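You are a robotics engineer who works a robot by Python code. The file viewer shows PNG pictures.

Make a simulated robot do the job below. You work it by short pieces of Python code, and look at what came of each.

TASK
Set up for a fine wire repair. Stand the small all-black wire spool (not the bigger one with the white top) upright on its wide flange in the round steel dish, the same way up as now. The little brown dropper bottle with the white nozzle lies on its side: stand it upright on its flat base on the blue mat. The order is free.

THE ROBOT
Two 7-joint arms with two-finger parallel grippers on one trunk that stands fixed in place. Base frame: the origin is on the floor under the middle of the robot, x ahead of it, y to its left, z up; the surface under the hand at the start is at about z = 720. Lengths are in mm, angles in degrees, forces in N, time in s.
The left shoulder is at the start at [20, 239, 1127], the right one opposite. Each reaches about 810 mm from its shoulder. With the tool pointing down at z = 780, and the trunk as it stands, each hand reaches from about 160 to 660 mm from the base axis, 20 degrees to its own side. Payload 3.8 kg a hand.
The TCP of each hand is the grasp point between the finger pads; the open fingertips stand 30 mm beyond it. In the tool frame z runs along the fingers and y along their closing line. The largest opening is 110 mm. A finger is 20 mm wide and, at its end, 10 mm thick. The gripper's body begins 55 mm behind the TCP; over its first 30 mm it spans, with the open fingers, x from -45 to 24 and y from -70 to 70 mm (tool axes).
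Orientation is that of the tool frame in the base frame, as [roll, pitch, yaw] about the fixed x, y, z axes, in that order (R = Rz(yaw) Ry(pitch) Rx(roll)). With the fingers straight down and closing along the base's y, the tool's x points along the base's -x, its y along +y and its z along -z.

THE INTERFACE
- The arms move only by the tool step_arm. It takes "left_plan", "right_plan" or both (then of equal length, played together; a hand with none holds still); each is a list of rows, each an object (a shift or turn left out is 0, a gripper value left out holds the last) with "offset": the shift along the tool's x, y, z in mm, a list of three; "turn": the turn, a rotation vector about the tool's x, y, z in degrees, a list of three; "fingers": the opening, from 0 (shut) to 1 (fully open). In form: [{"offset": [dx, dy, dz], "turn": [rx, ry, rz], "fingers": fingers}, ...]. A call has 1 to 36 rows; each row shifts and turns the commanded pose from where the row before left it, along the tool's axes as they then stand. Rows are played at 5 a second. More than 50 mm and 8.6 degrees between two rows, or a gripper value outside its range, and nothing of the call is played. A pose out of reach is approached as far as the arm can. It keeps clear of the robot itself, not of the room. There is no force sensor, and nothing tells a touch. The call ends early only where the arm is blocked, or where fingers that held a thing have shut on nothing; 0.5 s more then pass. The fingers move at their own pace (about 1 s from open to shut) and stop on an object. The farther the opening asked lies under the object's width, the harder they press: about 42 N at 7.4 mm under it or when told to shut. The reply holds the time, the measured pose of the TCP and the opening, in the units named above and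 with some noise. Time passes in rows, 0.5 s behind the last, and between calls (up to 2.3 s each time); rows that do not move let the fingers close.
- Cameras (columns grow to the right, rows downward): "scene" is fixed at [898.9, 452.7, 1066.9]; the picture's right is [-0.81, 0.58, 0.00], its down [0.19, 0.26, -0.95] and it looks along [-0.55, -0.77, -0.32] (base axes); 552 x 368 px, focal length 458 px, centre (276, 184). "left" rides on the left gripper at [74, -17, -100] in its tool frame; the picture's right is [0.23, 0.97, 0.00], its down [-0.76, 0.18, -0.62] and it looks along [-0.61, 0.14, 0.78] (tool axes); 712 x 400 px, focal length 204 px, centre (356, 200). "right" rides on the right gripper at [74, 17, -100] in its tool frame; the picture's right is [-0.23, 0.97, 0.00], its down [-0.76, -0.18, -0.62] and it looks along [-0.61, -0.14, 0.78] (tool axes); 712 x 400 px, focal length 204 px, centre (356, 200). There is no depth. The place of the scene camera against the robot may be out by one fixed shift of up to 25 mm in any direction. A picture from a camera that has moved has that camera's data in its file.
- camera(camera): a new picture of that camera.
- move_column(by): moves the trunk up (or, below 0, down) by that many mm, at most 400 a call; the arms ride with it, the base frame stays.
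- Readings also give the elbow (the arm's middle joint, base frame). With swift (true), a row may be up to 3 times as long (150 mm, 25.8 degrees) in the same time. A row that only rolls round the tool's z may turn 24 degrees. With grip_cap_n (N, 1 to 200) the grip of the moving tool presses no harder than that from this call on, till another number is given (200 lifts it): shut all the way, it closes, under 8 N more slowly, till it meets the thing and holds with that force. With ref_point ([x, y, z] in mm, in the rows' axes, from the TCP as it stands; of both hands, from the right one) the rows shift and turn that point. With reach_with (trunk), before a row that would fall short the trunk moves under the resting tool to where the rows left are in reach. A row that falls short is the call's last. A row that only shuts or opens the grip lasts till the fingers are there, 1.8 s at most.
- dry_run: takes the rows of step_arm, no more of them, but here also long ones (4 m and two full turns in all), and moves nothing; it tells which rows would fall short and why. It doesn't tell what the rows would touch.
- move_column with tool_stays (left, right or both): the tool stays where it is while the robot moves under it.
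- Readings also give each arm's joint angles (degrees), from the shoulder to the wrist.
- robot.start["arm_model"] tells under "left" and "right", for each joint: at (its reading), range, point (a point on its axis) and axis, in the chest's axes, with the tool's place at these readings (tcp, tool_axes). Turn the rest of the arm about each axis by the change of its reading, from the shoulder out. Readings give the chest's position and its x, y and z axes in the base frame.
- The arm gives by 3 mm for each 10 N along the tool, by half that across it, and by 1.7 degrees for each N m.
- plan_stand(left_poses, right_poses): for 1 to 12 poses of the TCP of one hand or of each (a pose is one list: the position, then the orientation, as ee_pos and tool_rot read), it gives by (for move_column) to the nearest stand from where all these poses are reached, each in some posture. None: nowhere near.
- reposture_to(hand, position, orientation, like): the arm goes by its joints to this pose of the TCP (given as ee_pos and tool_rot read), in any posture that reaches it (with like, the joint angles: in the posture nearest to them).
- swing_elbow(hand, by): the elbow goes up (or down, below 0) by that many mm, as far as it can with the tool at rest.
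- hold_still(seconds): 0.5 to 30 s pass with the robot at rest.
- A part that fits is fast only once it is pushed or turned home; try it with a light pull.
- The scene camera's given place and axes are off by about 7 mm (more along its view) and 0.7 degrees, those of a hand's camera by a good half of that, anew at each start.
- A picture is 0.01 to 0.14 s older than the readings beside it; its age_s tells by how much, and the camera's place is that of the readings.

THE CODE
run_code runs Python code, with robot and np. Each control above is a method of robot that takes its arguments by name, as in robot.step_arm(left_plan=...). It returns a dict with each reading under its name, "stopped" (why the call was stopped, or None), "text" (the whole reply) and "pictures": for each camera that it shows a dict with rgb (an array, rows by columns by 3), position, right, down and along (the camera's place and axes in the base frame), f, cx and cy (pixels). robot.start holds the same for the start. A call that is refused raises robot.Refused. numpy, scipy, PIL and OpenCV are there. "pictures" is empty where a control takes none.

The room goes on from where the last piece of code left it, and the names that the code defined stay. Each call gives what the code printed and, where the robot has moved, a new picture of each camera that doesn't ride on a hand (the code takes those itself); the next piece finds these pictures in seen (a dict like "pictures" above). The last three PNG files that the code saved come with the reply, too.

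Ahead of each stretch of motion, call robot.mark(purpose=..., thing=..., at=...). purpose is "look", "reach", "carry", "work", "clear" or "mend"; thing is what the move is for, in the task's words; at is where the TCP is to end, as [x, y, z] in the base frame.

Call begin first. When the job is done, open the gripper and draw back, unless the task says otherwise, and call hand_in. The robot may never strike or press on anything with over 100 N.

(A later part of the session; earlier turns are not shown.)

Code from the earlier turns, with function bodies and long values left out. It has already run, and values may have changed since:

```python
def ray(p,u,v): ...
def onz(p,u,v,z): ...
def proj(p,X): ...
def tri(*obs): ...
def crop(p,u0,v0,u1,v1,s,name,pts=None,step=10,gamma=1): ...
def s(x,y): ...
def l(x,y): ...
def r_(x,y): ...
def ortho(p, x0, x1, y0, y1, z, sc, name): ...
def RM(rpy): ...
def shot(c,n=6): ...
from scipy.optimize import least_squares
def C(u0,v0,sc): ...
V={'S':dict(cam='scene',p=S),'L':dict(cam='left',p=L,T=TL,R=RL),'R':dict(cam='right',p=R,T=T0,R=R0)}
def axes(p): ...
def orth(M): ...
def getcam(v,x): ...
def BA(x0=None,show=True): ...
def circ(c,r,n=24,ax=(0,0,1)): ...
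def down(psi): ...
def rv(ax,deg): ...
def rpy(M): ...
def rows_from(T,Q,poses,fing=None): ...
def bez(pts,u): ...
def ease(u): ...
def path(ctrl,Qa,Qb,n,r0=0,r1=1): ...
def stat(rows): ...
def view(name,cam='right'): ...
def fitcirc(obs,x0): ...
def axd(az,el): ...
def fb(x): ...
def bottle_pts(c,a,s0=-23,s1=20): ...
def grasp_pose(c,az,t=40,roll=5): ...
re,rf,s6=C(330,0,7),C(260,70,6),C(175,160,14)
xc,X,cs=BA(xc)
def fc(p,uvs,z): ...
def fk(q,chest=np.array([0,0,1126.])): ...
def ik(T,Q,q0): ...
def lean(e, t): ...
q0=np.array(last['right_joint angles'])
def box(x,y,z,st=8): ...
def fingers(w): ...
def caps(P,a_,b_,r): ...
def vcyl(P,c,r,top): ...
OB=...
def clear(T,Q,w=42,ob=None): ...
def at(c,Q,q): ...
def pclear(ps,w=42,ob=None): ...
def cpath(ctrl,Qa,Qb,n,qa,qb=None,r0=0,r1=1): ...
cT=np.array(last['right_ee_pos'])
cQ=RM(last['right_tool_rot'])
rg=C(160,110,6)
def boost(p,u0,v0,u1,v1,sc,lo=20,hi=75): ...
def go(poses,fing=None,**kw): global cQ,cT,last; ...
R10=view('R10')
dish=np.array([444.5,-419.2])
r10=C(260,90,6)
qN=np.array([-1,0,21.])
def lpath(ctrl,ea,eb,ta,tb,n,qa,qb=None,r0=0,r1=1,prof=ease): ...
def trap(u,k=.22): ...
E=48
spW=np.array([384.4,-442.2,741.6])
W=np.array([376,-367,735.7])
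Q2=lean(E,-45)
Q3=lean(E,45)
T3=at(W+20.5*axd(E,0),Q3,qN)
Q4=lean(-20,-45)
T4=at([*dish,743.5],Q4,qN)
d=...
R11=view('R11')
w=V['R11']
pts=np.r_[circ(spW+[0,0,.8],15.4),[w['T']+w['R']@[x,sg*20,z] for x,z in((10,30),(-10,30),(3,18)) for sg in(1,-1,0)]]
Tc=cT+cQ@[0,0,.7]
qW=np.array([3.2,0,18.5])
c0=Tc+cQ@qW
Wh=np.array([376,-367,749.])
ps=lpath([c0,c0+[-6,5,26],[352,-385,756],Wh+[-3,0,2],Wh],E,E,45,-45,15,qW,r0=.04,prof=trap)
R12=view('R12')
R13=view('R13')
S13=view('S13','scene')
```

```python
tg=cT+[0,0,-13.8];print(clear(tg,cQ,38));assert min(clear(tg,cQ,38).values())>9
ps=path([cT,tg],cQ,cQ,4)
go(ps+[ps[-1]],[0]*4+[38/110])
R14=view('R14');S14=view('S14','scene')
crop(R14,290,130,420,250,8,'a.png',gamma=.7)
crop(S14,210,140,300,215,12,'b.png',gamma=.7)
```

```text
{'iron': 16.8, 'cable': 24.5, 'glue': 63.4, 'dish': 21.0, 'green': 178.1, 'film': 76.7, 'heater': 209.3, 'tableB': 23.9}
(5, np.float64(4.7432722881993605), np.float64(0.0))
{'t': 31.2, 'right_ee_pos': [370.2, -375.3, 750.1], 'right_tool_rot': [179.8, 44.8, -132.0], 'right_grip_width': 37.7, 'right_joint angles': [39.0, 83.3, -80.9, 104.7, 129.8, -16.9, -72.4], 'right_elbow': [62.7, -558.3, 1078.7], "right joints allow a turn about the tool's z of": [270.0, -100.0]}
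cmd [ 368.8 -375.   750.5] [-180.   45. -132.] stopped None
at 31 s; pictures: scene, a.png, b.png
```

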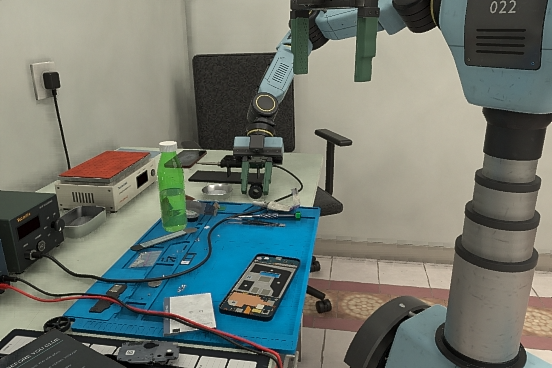

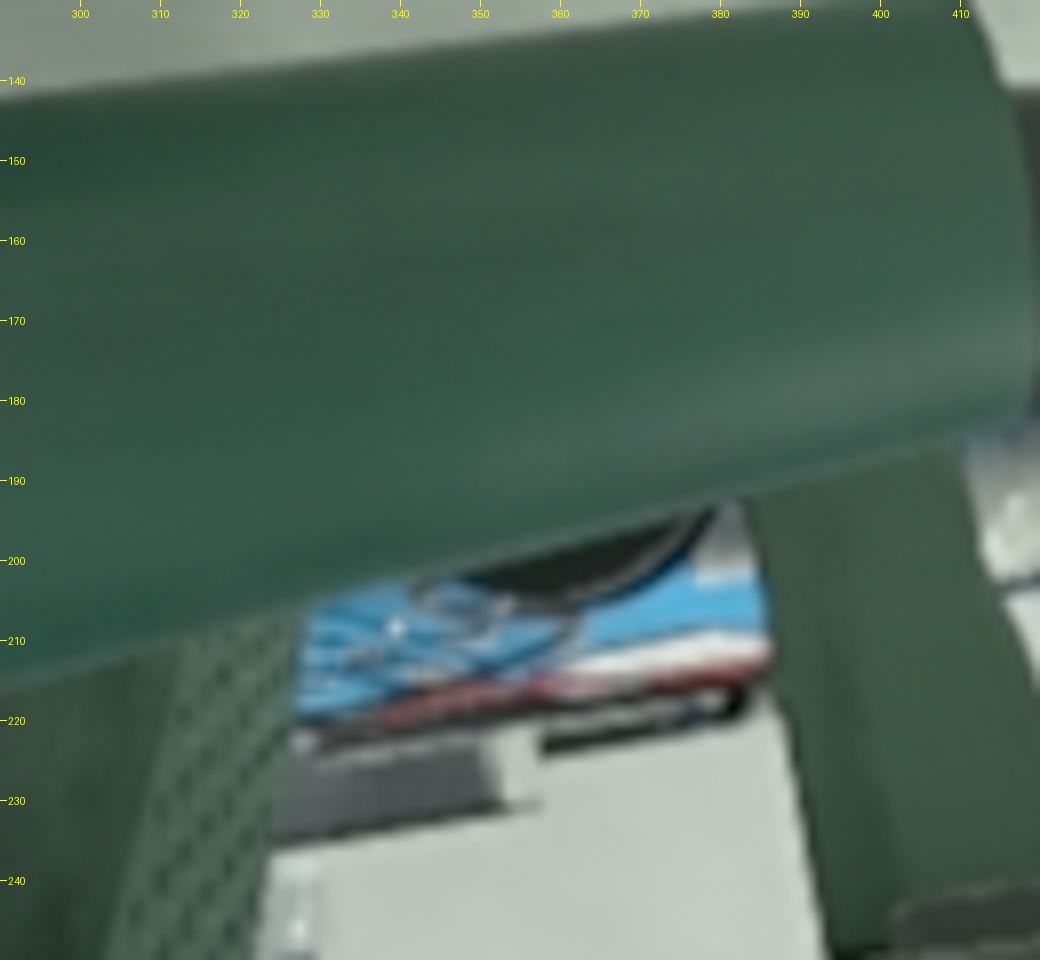

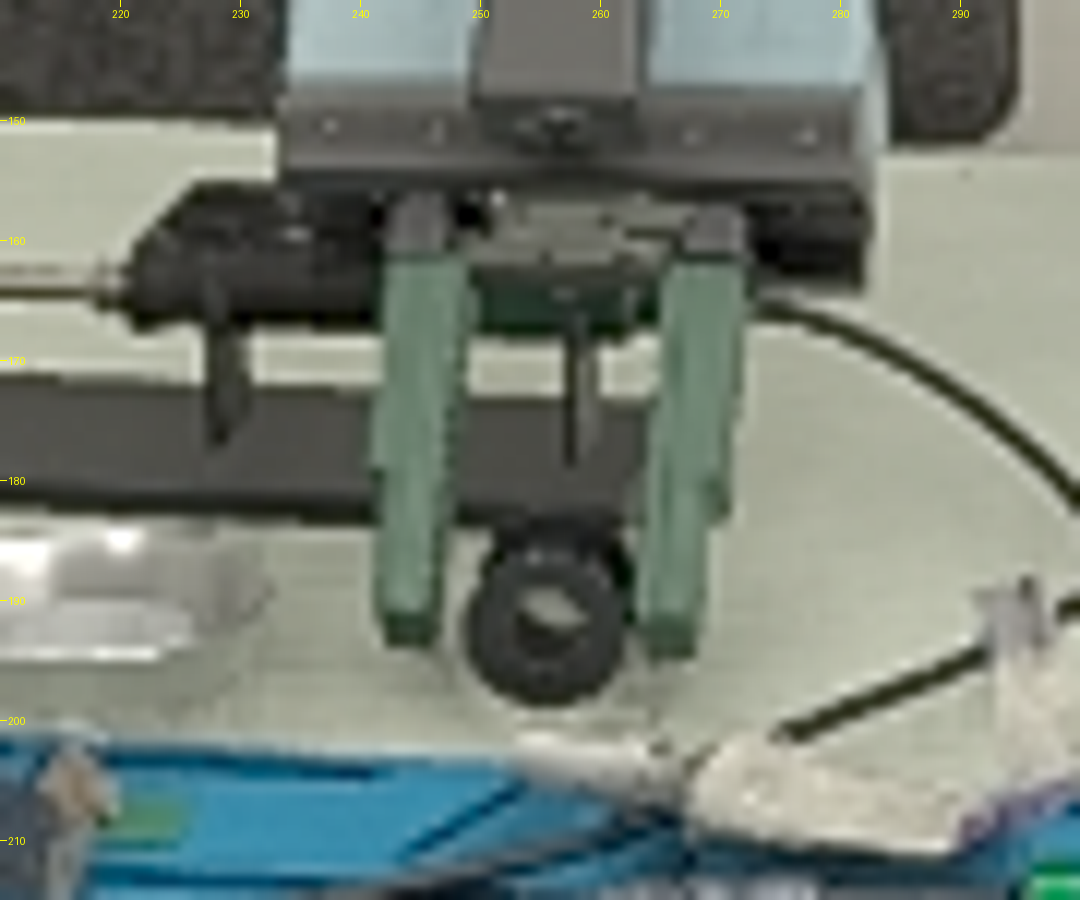

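```python
c0=cT+cQ@qW;N=c0+20.5*axd(E,0)+cQ@[0,1.5,0];N[2]=736.0
qN=np.array([-1,0,20.5])
ps=lpath([c0,(c0+N)/2+[0,0,9],N],E,E,-45,45,14,qW,qN,prof=trap)
print(pclear(ps,42),[round((t+fingers(42)@q.T)[:,2].min(),1) for t,q in ps])
d=robot.dry_run(right_plan=rows_from(cT,cQ,ps));print(d['text']);assert 'every row' in d['text'] and min(pclear(ps,42).values())>9
robot.mark(purpose='mend',thing='small all-black wire spool',at=ps[-1][0].round(1).tolist())
go(ps,[42/110]*14)
R15=view('R15');S15=view('S15','scene');w=V['R15']
pts=[w['T']+w['R']@[x,sg*21,z] for x,z in((10,30),(-10,30),(-1,20.5)) for sg in(1,-1,0)]
crop(R15,290,120,420,240,8,'a.png',proj(R15,np.array(pts)),gamma=.7)
crop(S15,200,140,320,225,10,'b.png',gamma=.7)
crop(R15,0,0,712,330,2,'c.png',step=20,gamma=.8)
```

```text
{'iron': 15.6, 'cable': 16.2, 'glue': 15.1, 'dish': 19.3, 'green': 52.3, 'film': 18.9, 'heater': 209.4, 'tableB': 27.4} [np.float64(722.4), np.float64(722.9), np.float64(723.7), np.float64(724.9), np.float64(726.4), np.float64(728.0), np.float64(729.6), np.float64(728.3), np.float64(726.9), np.float64(725.6), np.float64(724.4), np.float64(723.6), np.float64(723.1), np.float64(722.9)]
every row is in reach
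(14, np.float64(4.574149210508988), np.float64(8.2418))
{'t': 34.5, 'right_ee_pos': [398.6, -341.7, 751.4], 'right_tool_rot': [-179.9, -45.0, -132.0], 'right_grip_width': 41.6, 'right_joint angles': [72.2, 35.2, -106.2, 75.5, 78.8, -105.9, -3.1], 'right_elbow': [284.1, -402.3, 1031.2], "right joints allow a turn about the tool's z of": [170.0, -170.0]}
cmd [ 397.8 -340.5  751.2] [-180.  -45. -132.] stopped None
at 34 s; pictures: scene, a.png, b.png, c.png
```

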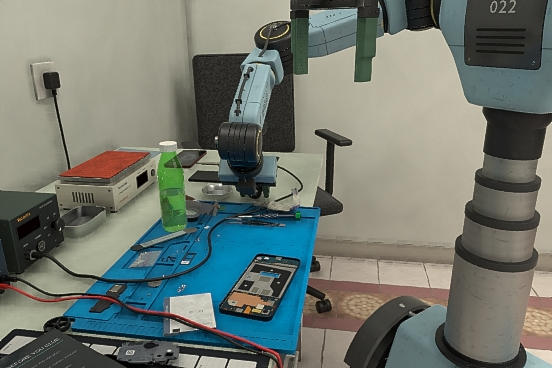

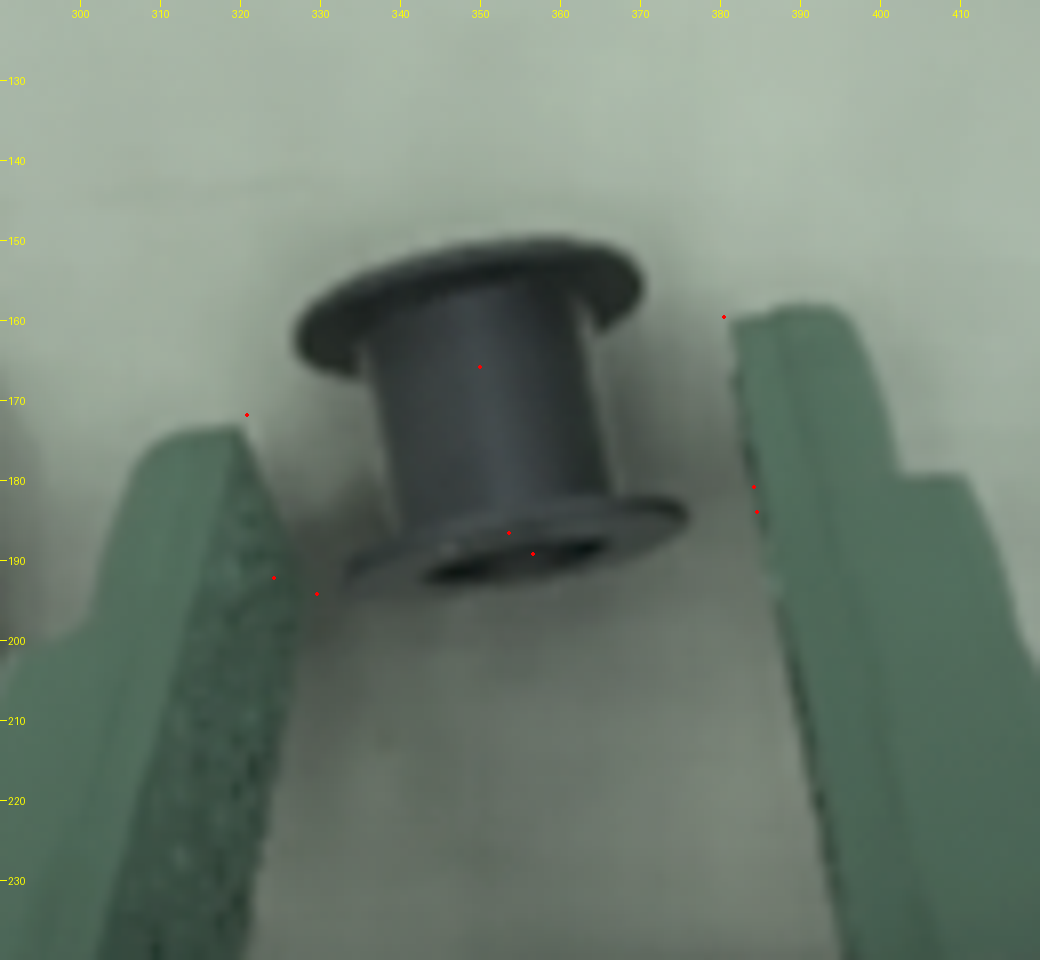

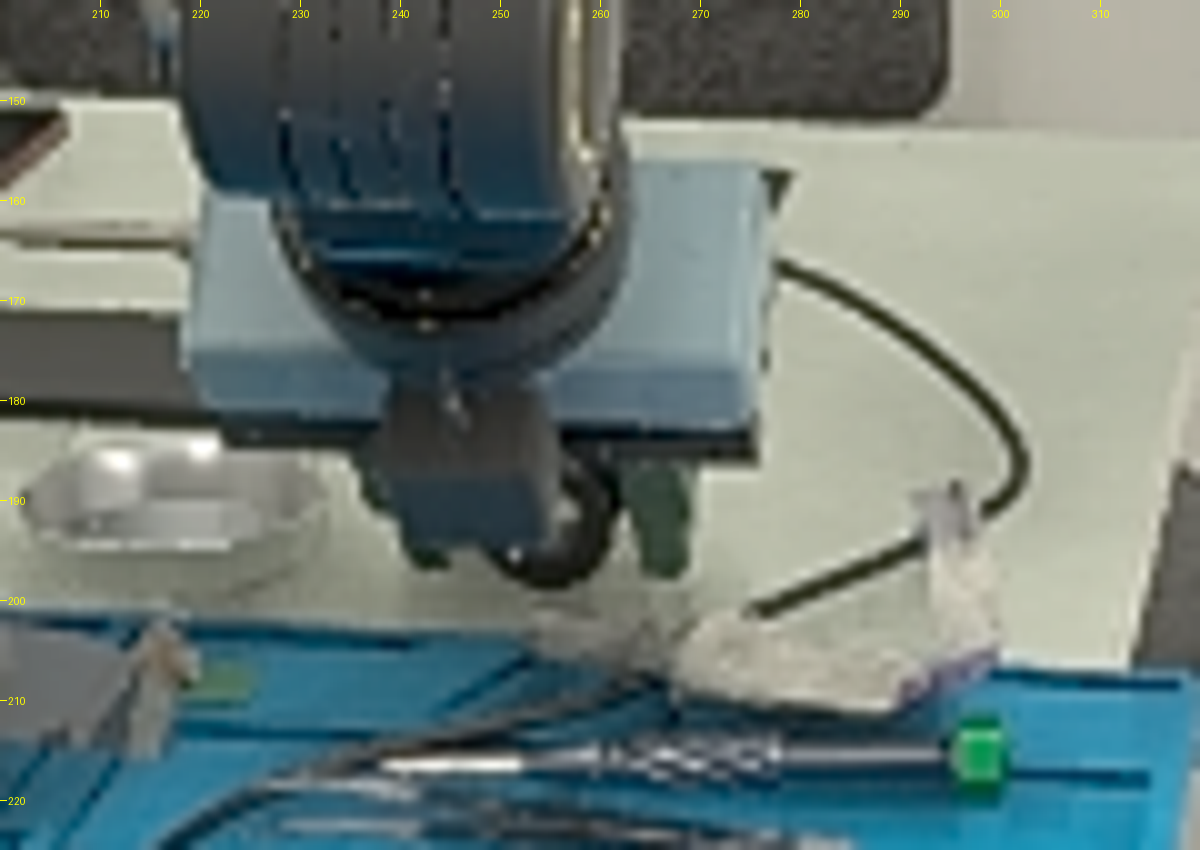

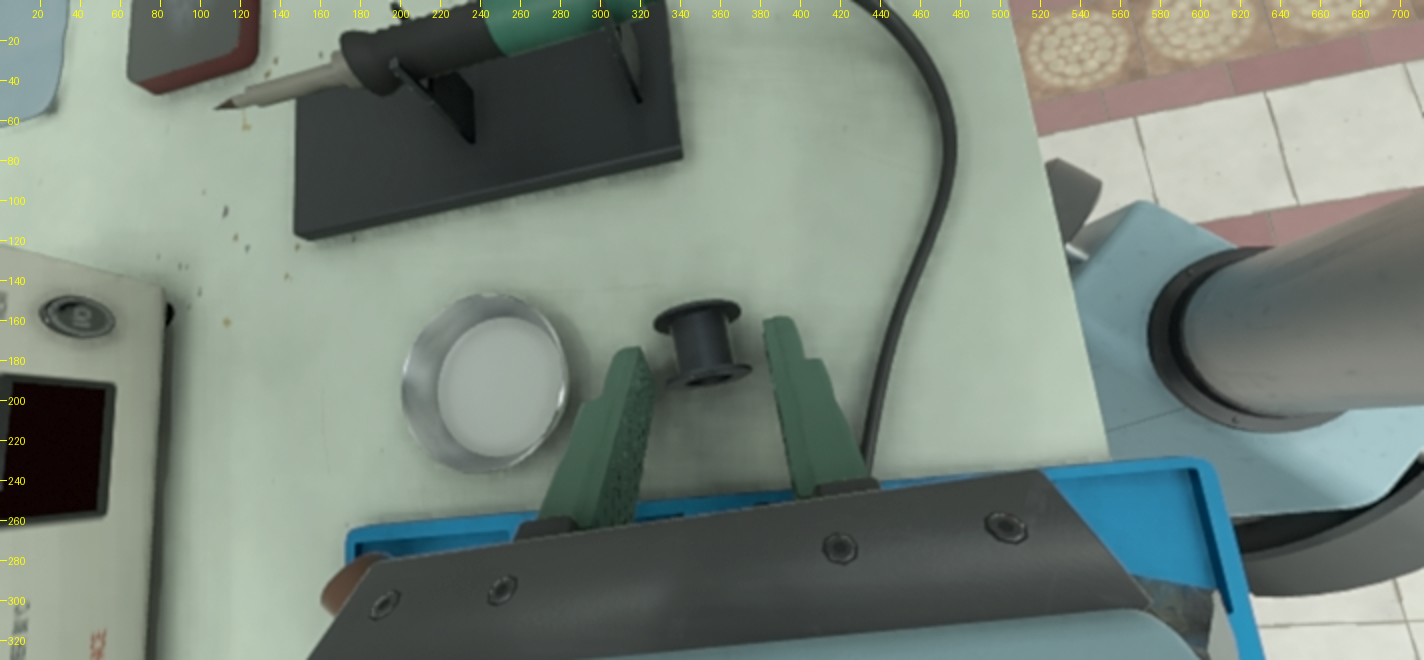

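```python
rh=C(290,120,8)
Na,Nb,Wa,Wb=[onz(R15,*rh(*q),z) for q,z in(((345,578),735),((690,516),735),((294,350),735.6),((645,284),735.6))]
Nc,Wc=(Na+Nb)/2,(Wa+Wb)/2;u=Nc-Wc
print(Nc,Wc,np.linalg.norm(Na-Nb),np.linalg.norm(Wa-Wb),np.linalg.norm(u),np.degrees(np.arctan2(u[1],u[0])),np.degrees(np.arctan2(*(Nb-Na)[1::-1]))-90,np.degrees(np.arctan2(*(Wb-Wa)[1::-1]))-90)
print('N in tool',w['R'].T@(Nc-w['T']),'W in tool',w['R'].T@(Wc-w['T']))
assert abs(np.degrees(np.arctan2(u[1],u[0]))-48)<2.5
robot.mark(purpose='mend',thing='small all-black wire spool',at=cT.round(1).tolist())
go([(cT+[0,0,-.8],cQ)],[0],grip_cap_n=8)
R16=view('R16');crop(R16,290,120,420,240,8,'a.png',gamma=.7)
```

```text
[ 390.  -351.1  735. ] [ 376.9 -367.1  735.6] 30.32960636897573 31.437060380686304 20.712845802549396 50.55036190576066 47.60064256602385 46.851013739300555
N in tool [-2.6  0.1 20.6] W in tool [12.4 -0.8 34.8]
Traceback (most recent call last):
  File "code37", line 7, in <module>
    assert abs(np.degrees(np.arctan2(u[1],u[0]))-48)<2.5
           ^^^^^^^^^^^^^^^^^^^^^^^^^^^^^^^^^^^^^^^^^^^^^
AssertionError
at 34 s; pictures: none, as the robot has not moved
```

```python
robot.mark(purpose='mend',thing='small all-black wire spool',at=cT.round(1).tolist())
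go([(cT+axd(E,0)*.7+[0,0,-.8],cQ)],[0],grip_cap_n=8)
R16=view('R16');crop(R16,290,120,420,240,8,'a.png',gamma=.7)
```

```text
(1, np.float64(1.0633729355216823), np.float64(0.0))
{'t': 35.4, 'right_ee_pos': [399.8, -339.5, 751.2], 'right_tool_rot': [-180.0, -44.8, -131.9], 'right_grip_width': 30.4, 'right_joint angles': [72.1, 35.1, -106.1, 75.3, 78.7, -105.9, -3.2], 'right_elbow': [282.1, -400.0, 1033.3], "right joints allow a turn about the tool's z of": [170.0, -170.0]}
cmd [ 398.3 -340.   750.4] [-180.  -45. -132.] stopped None
at 35 s; pictures: scene, a.png
```

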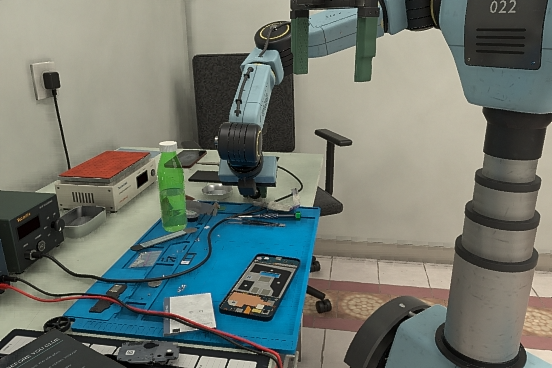

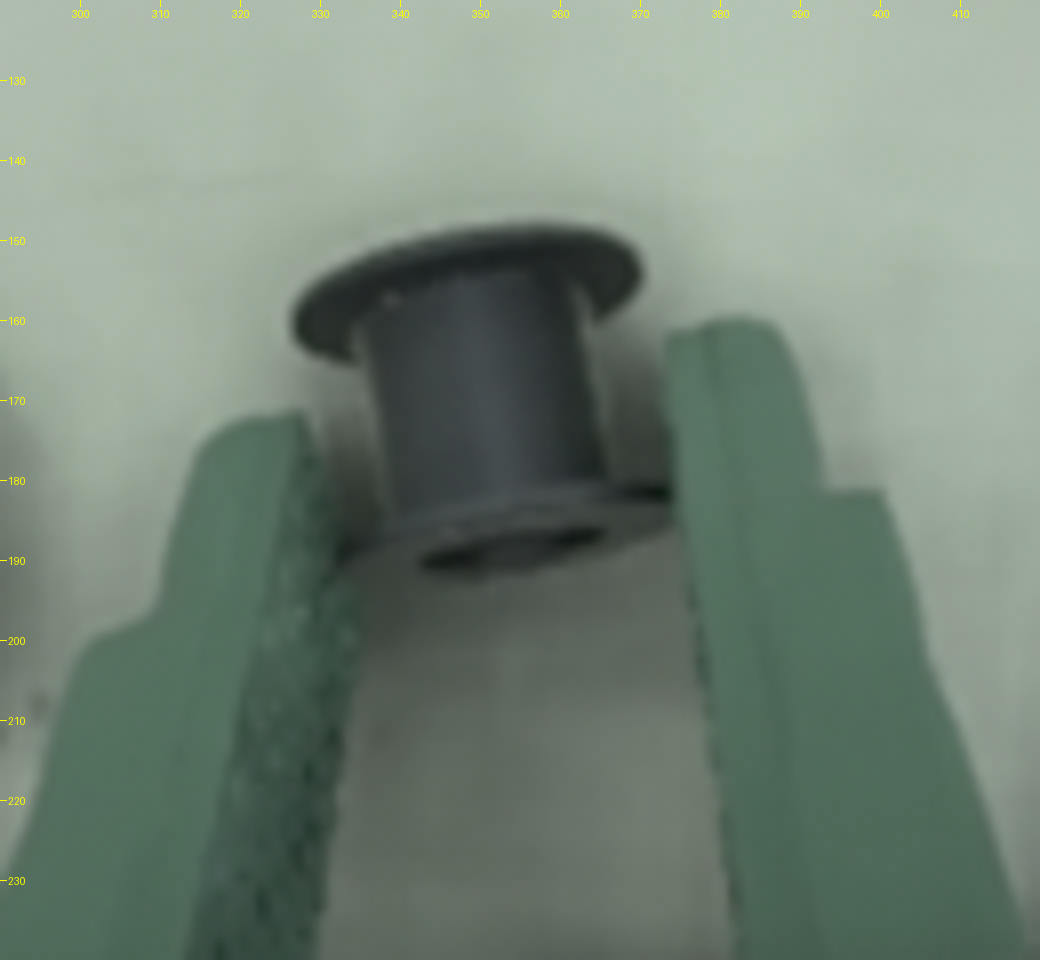

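```python
qN=np.array([-1.5,0,21.3]);c0=cT+cQ@qN;Nh=np.array([*dish,758.])
ps=lpath([c0,c0+[0,0,50],Nh+[-8,8,24],Nh],E,-18,45,-46,19,qN,r0=.04,prof=trap)
print(pclear(ps,31),stat(rows_from(cT,cQ,ps)))
uT=cQ.T@axd(E,-1);Wp=circ(qN-21.3*uT,15.6,24,uT)
print([round(OB['dish'](t+Wp@q.T).min()) for t,q in ps],[round((t+Wp@q.T)[:,2].min()) for t,q in ps])
d=robot.dry_run(right_plan=rows_from(cT,cQ,ps));print(d['text']);assert 'every row' in d['text'] and min(pclear(ps,31).values())>8
robot.mark(purpose='carry',thing='small all-black wire spool',at=at([*dish,743.5],ps[-1][1],qN).round(1).tolist())
go(ps)
R17=view('R17');S17=view('S17','scene');w=V['R17'];print('N',w['T']+w['R']@qN)
pts=circ([*dish,732.7],35,36)
crop(R17,280,100,430,230,8,'a.png',proj(R17,pts),gamma=.7)
crop(S17,185,150,275,215,13,'b.png',gamma=.7)
```

```text
{'iron': 38.7, 'cable': 20.2, 'glue': 15.8, 'dish': 10.2, 'green': 51.2, 'film': 19.2, 'heater': 158.4, 'tableB': 32.7} (19, np.float64(9.430607032423735), np.float64(7.89997812528617))
[37, 37, 38, 38, 38, 36, 32, 27, 21, 17, 14, 13, 12, 10, 8, 6, 5, 4, 3] [720, 723, 727, 731, 735, 739, 743, 746, 748, 748, 748, 747, 745, 743, 741, 739, 738, 737, 737]
every row is in reach
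(19, np.float64(9.430607032423735), np.float64(7.89997812528617))
{'t': 39.5, 'right_ee_pos': [428.1, -413.8, 773.0], 'right_tool_rot': [179.8, 45.9, 161.8], 'right_grip_width': 30.1, 'right_joint angles': [52.5, 75.3, -91.1, 115.8, 8.5, -53.5, 96.6], 'right_elbow': [111.0, -545.2, 1060.5], "right joints allow a turn about the tool's z of": [80.0, -290.0]}
cmd [ 428.9 -414.1  771.7] [180.  46. 162.] stopped None
N [ 443.6 -418.8  759.3]
at 40 s; pictures: scene, a.png, b.png
```

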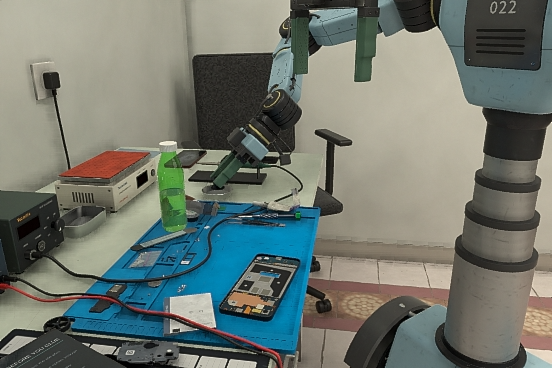

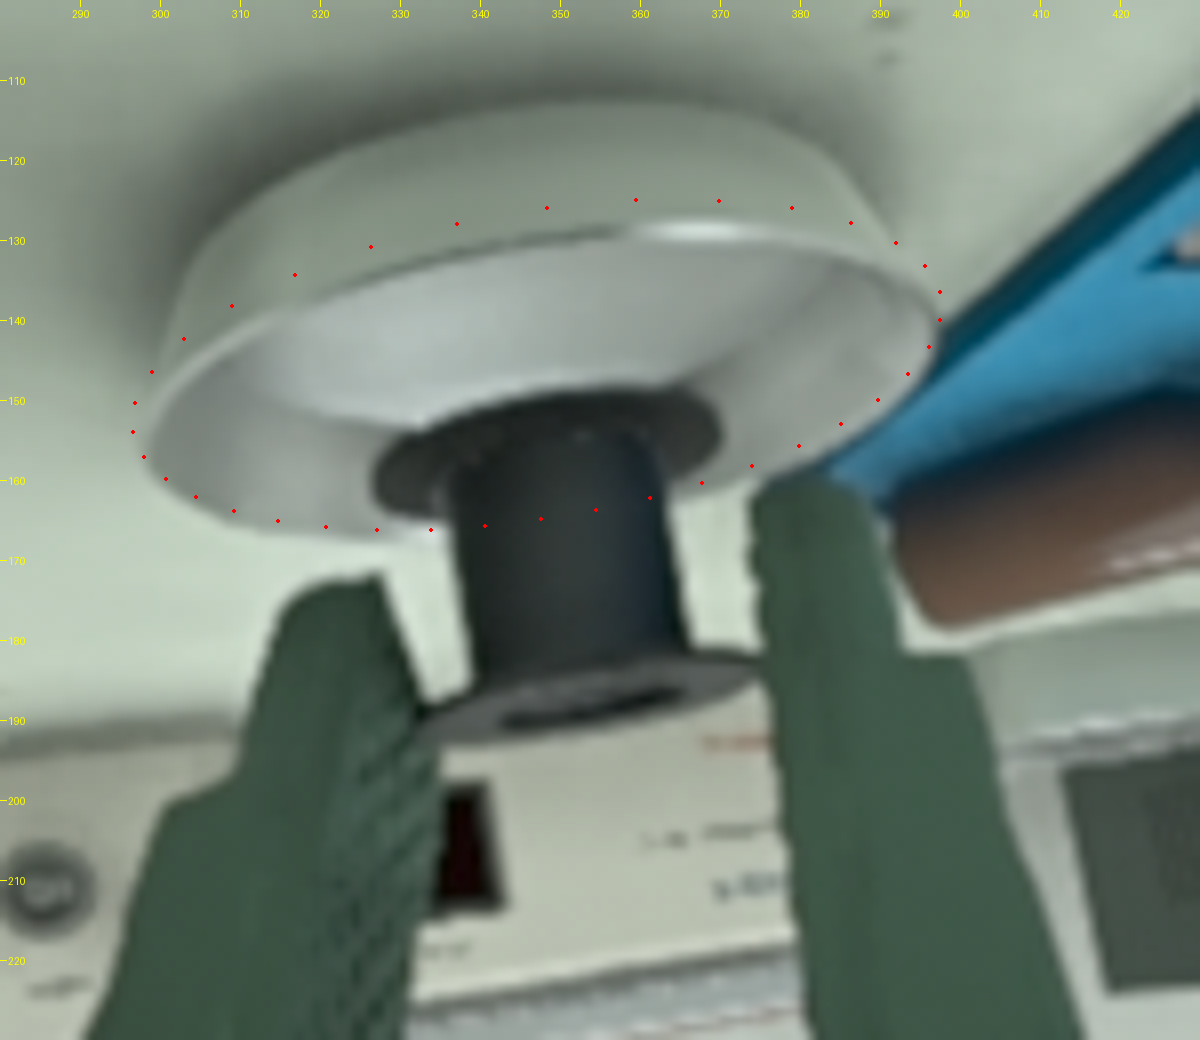

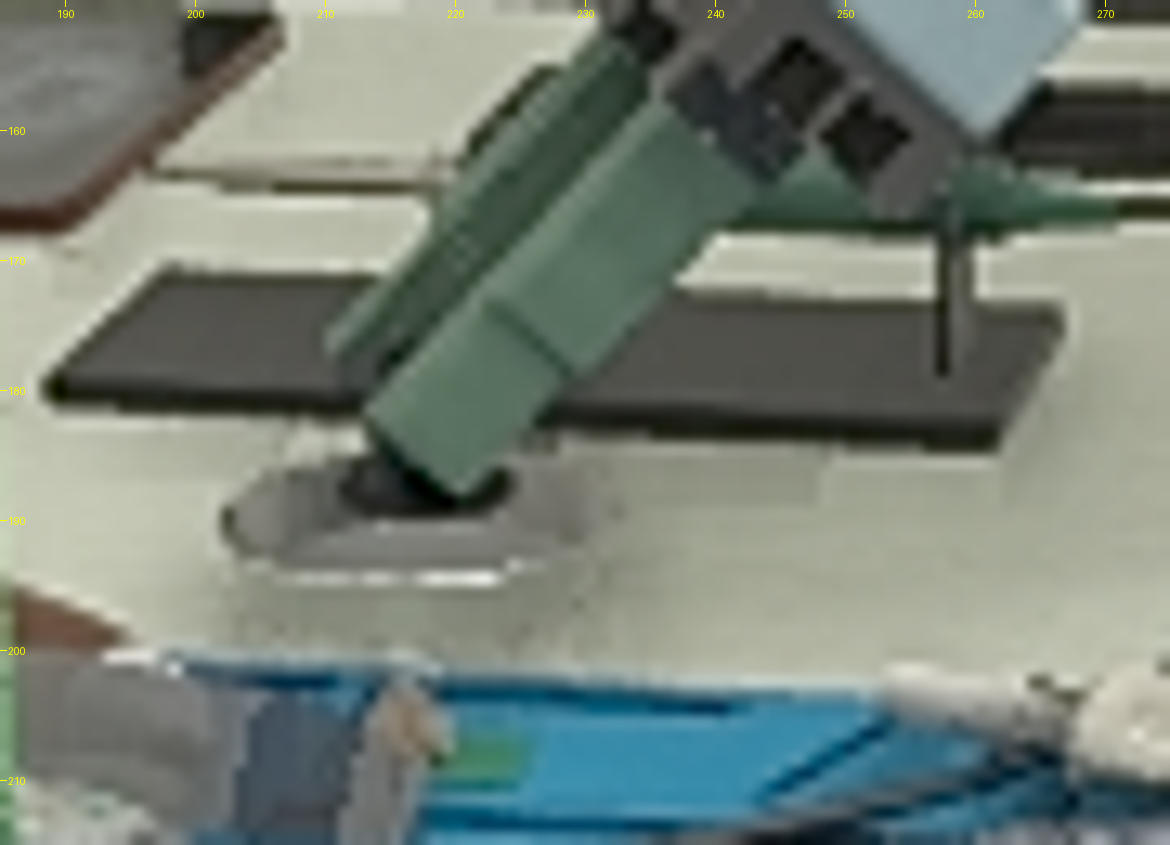

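```python
go(path([cT,cT+[0,0,-13.6]],cQ,cQ,4))
R18=view('R18');S18=view('S18','scene');w=V['R18'];print('N',w['T']+w['R']@qN)
pts=circ([*dish,733],35,36)
crop(R18,280,100,430,230,8,'a.png',proj(R18,pts),gamma=.7)
crop(S18,185,150,275,215,13,'b.png',gamma=.7)
crop(R18,370,100,600,260,6,'c.png',gamma=.8)
```

```text
(4, np.float64(4.675390144148401), np.float64(0.0))
{'t': 40.7, 'right_ee_pos': [428.2, -415.2, 760.0], 'right_tool_rot': [179.9, 46.0, 161.8], 'right_grip_width': 30.1, 'right_joint angles': [50.9, 73.9, -91.2, 113.7, 6.5, -52.7, 98.1], 'right_elbow': [111.7, -541.5, 1051.8], "right joints allow a turn about the tool's z of": [80.0, -290.0]}
cmd [ 428.9 -414.1  758.1] [180.  46. 162.] stopped None
N [ 443.8 -420.3  746.3]
at 41 s; pictures: scene, a.png, b.png, c.png
```

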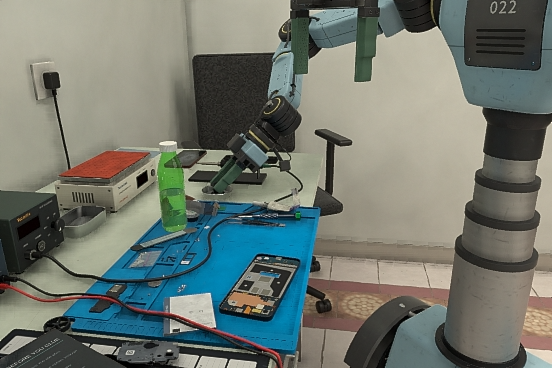

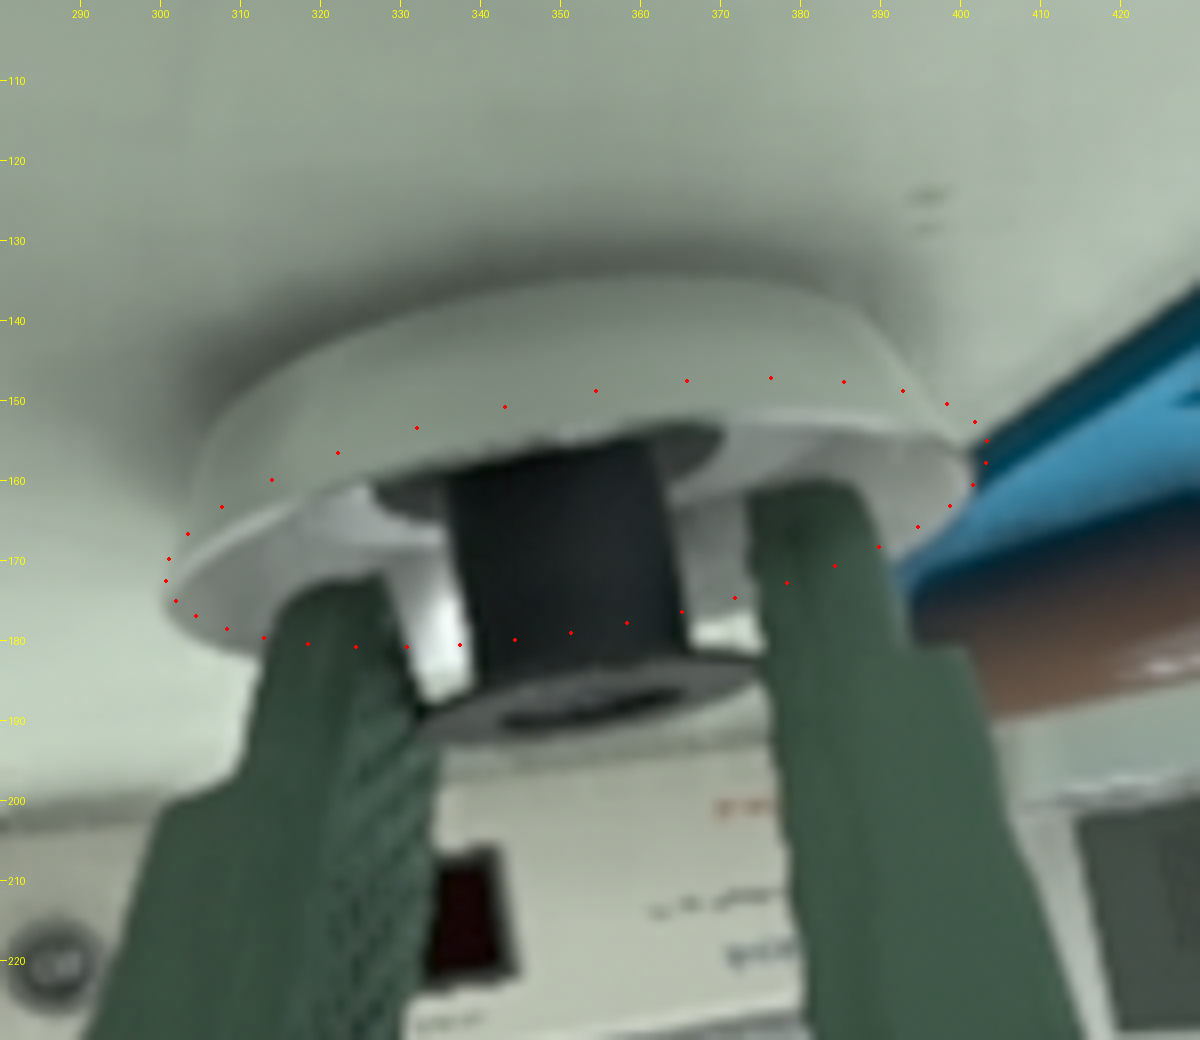

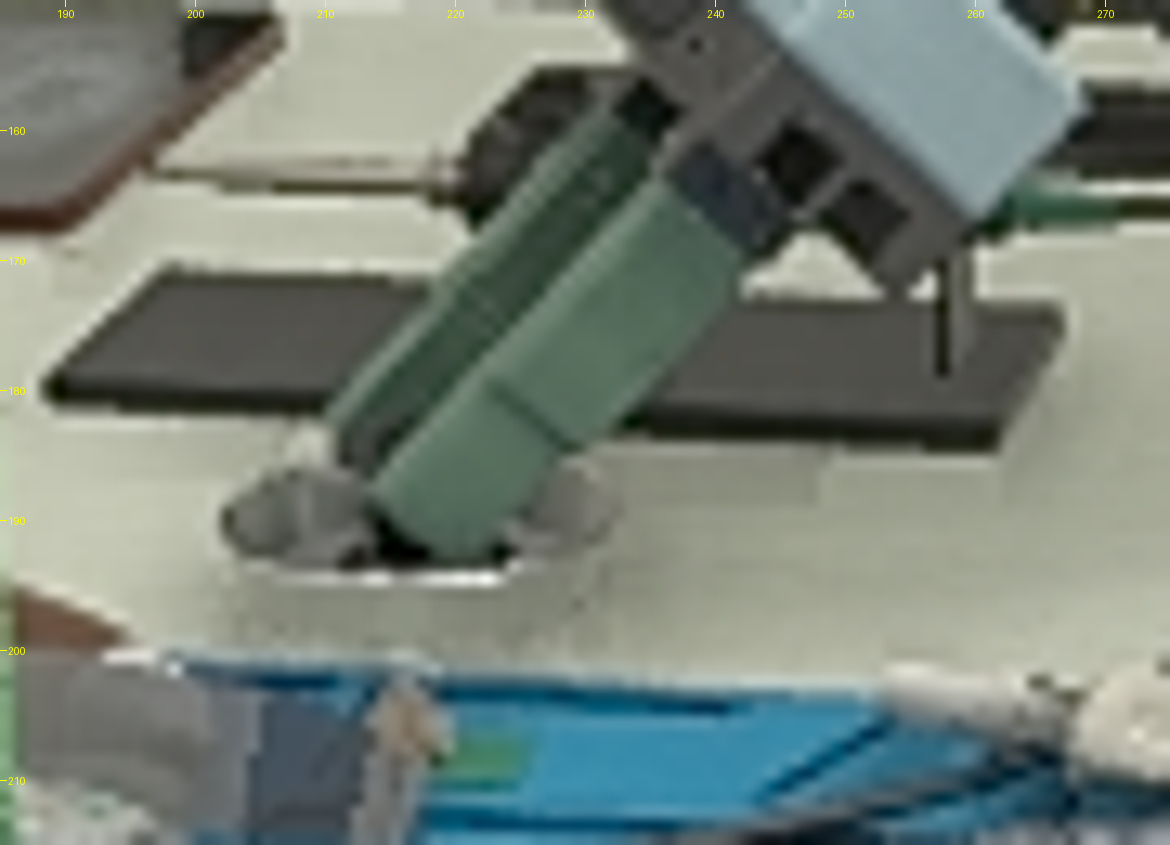

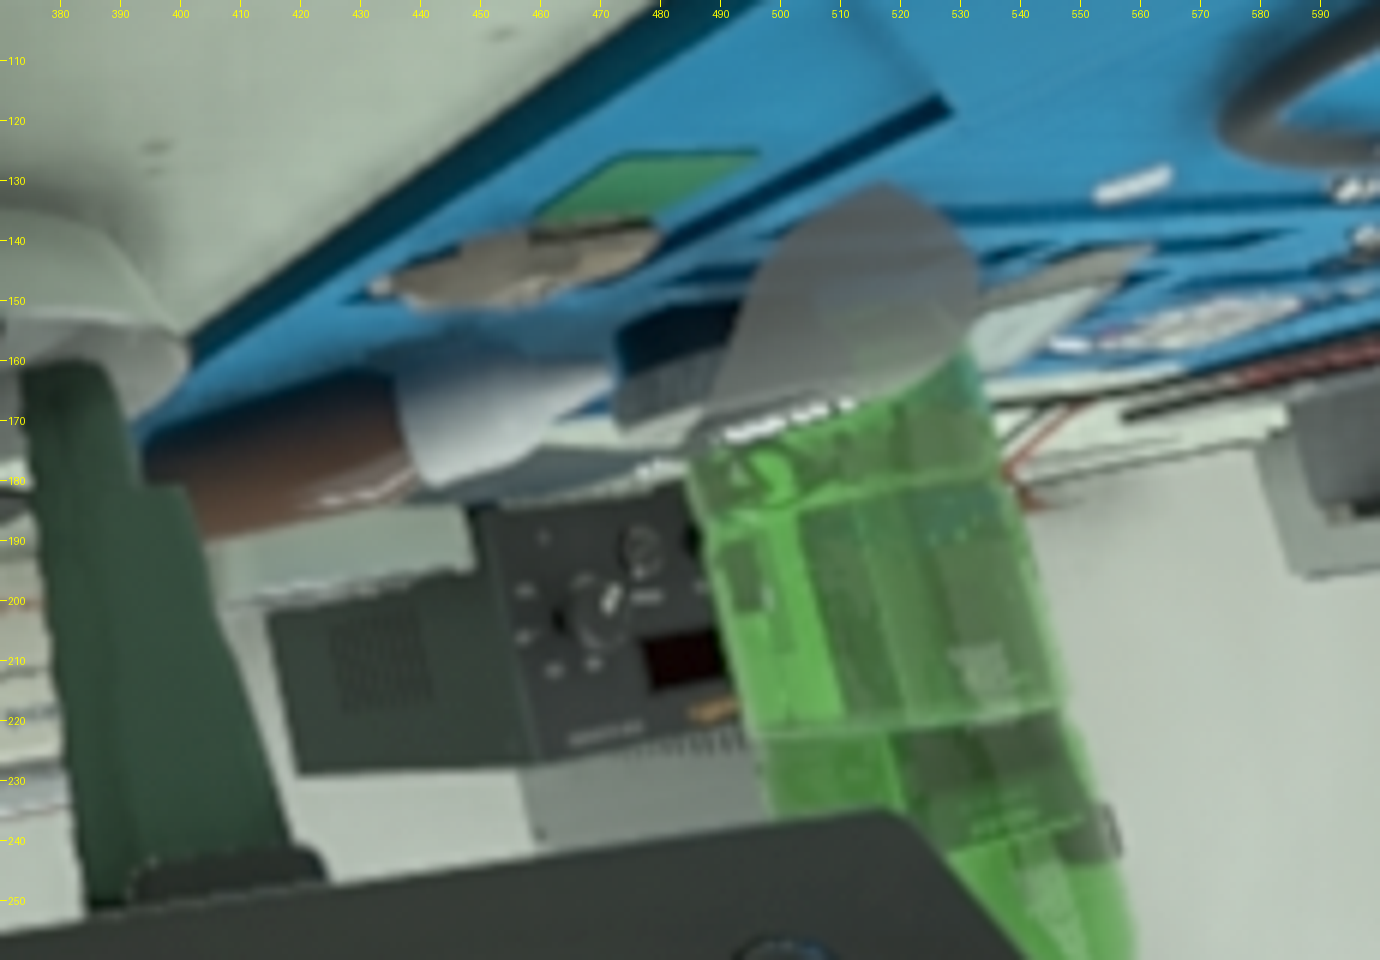

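```python
robot.mark(purpose='clear',thing='small all-black wire spool',at=cT.round(1).tolist())
go([(cT,cQ)],[35/110])
R19=view('R19');S19=view('S19','scene');L19=view('L19','left')
crop(R19,280,100,430,230,6,'a.png',gamma=.7)
crop(R17,370,100,560,220,7,'b.png',gamma=.8)
crop(L19,90,20,210,120,10,'c.png',gamma=.8)
```

```text
(1, np.float64(0.0), np.float64(0.0))
{'t': 41.3, 'right_ee_pos': [429.8, -413.8, 757.7], 'right_tool_rot': [179.9, 46.0, 161.8], 'right_grip_width': 35.6, 'right_joint angles': [50.8, 73.9, -91.3, 113.6, 6.3, -52.7, 98.2], 'right_elbow': [112.1, -541.3, 1053.2], "right joints allow a turn about the tool's z of": [80.0, -290.0]}
cmd [ 428.9 -414.1  758.1] [180.  46. 162.] stopped None
at 41 s; pictures: scene, a.png, b.png, c.png
```

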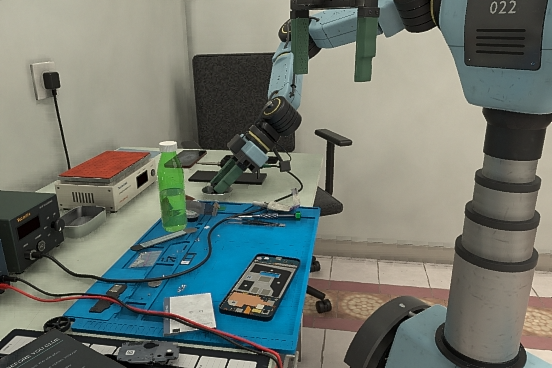

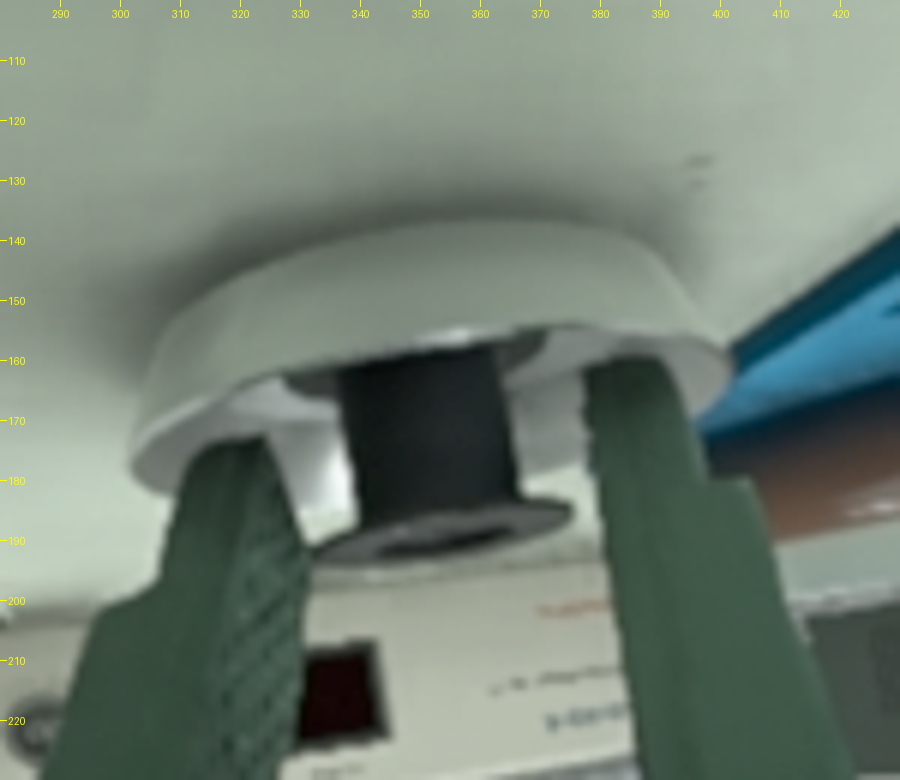

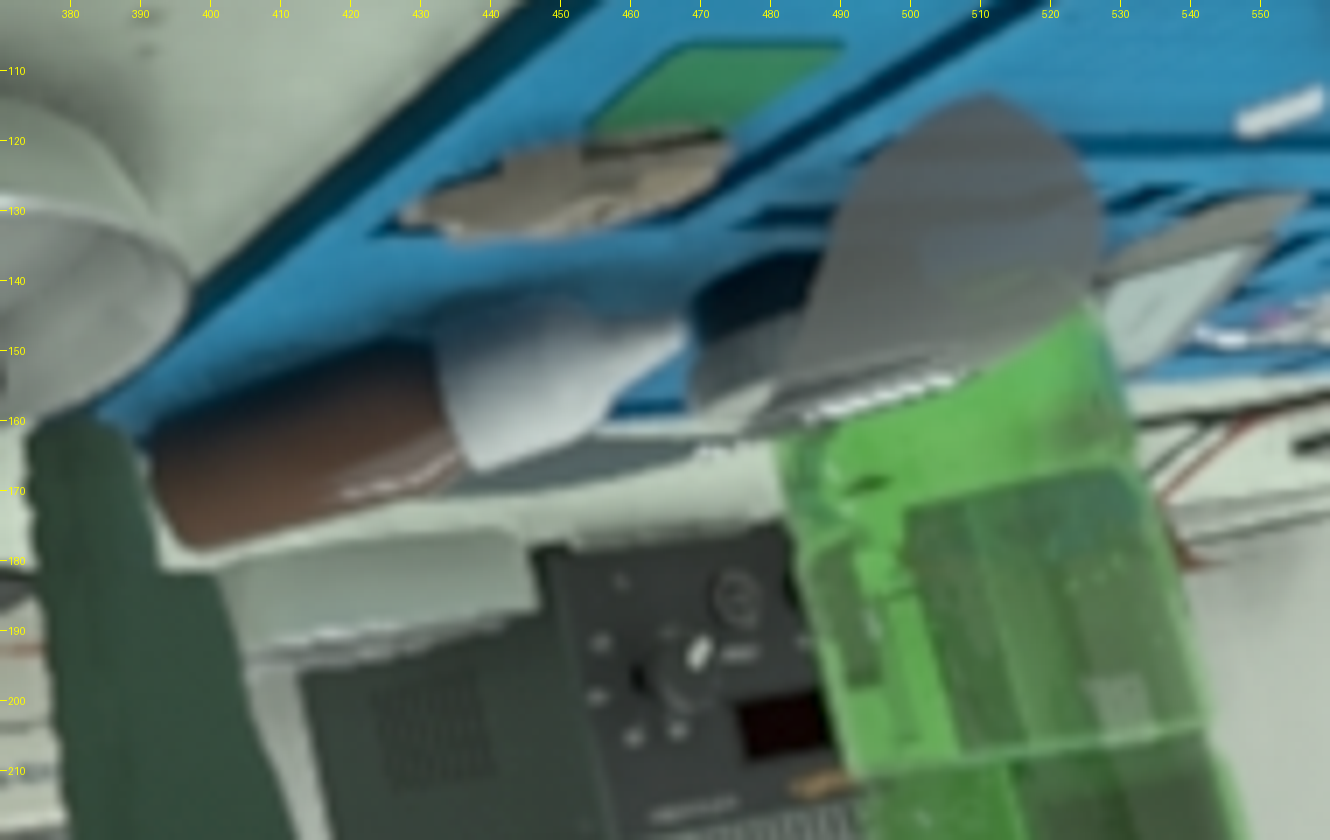

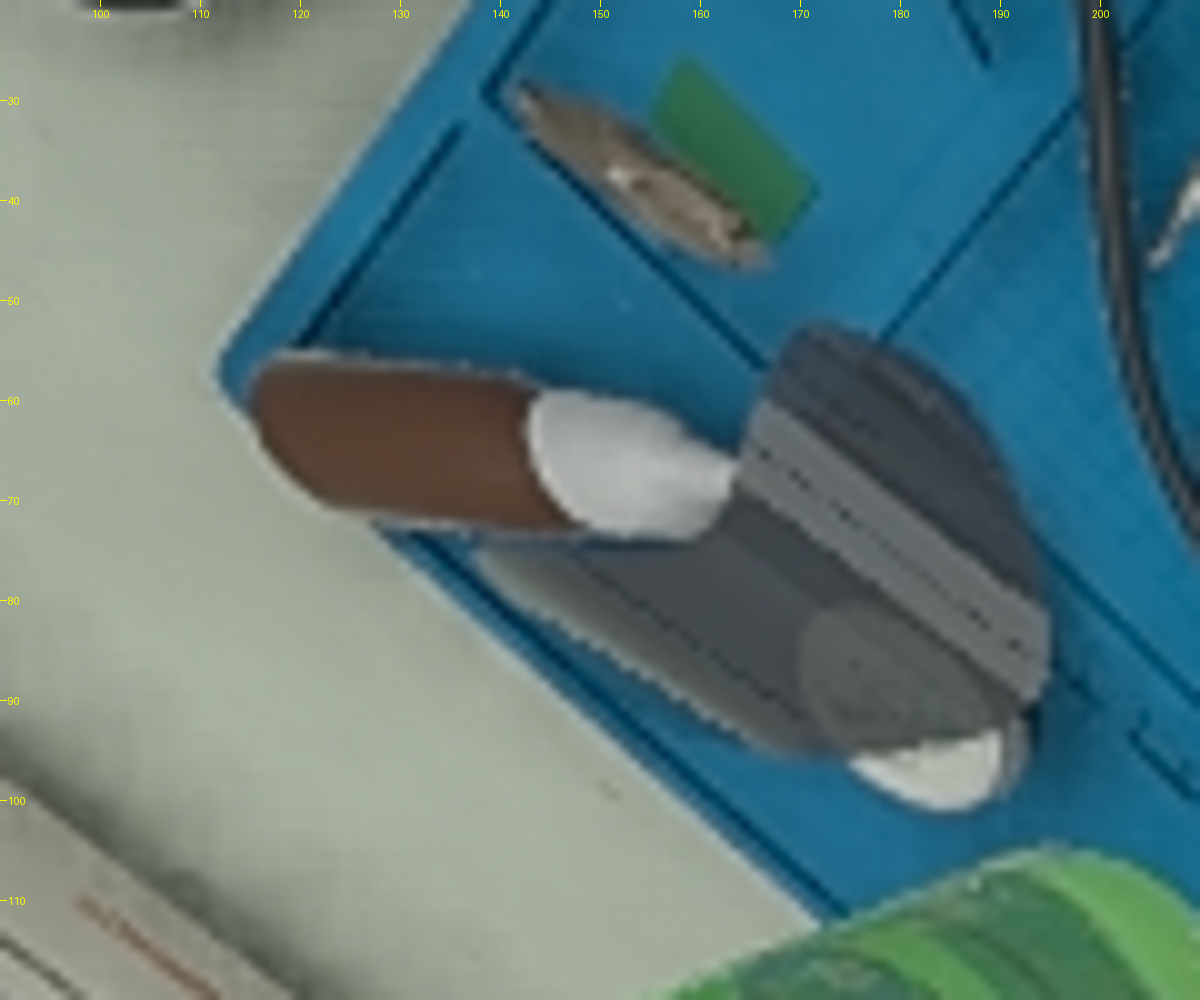

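```python
l19,r17=C(90,20,10),C(370,100,7)
R5=getcam('R5',xc);R9=getcam('R9',xc);R17c=dict(R17);R17c['position']=R17['position']+[0.5,0,-1]
noz,e_=tri((R5,*rf(497,985)),(R17c,*r17(686,335)));print('nozzle',noz,e_)
sil=[(R9,rg(*q),1) for q in[(318,652),(432,815),(140,745),(262,908)]]+[(R5,rf(*q),1) for q in[(377,552),(468,735),(228,622),(270,705)]]+\
    [(L19,l19(*q),.5) for q in[(330,351),(500,370),(380,518),(540,535)]]+[(R17c,r17(*q),.7) for q in[(230,545),(410,502),(200,402),(350,347)]]
def fb(x):
    c=np.array([x[0],-390,x[1]]);a=axd(x[2],x[3]);e=[]
    for p,uv,w in sil:
        o,d=ray(p,*uv);n=np.cross(d,a);n/=np.linalg.norm(n);e.append((abs(n@(o-c))-x[4])*w)
    q=noz-c;e+=list((q-a*(a@q))*.7)
    return e
so=least_squares(fb,[528,733,97,0,11]);print(so.x,so.fun.round(1))
bc=np.array([so.x[0],-390,so.x[1]]);ba=axd(*so.x[2:4]);br=so.x[4]
tip=(noz-bc)@ba;print('tip',tip,'base',[(onz(R9,*rg(*q),bc[2])-bc)@ba for q in[(305,638),(131,730)]],[(onz(R5,*rf(*q),bc[2])-bc)@ba for q in[(365,537),(224,603)]])
ft=tri((R9,*rg(165,808)),(L19,*l19(470,552)));print('film tip',ft,tri((R5,*rf(240,728)),(L19,*l19(470,552))))
pts=np.r_[circ(bc+ba*(tip-69),br,24,ba),circ(bc+ba*(tip-29),br,24,ba),[noz,ft[0]]]
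crop(R9,160,190,290,290,9,'a.png',proj(R9,pts),gamma=.7);crop(R17c,370,100,560,220,6,'b.png',proj(R17c,pts),gamma=.8)
ortho(R9,470,600,-450,-320,735,7,'c.png')
```

```text
nozzle [ 524.9 -341.6  733.5] [0.5, 0.5]
[530.5 733.   97.2   0.2  12.1] [ 0.1  0.7  0.1  0.   0.2  0.   0.4  0.2 -0.1 -0.  -0.1 -0.2 -0.8 -0.3
 -0.9 -0.4  0.4  0.   0.2]
tip 48.7545396980802 base [np.float64(-20.543534353930326), np.float64(-16.78186976265027)] [np.float64(-20.391755404109535), np.float64(-23.268864192925893)]
film tip (array([ 546.7, -392.1,  735.9]), [0.7, 0.7]) (array([ 546.7, -390.8,  737.7]), [1.2, 1.2])
at 41 s; pictures: a.png, b.png, c.png
```

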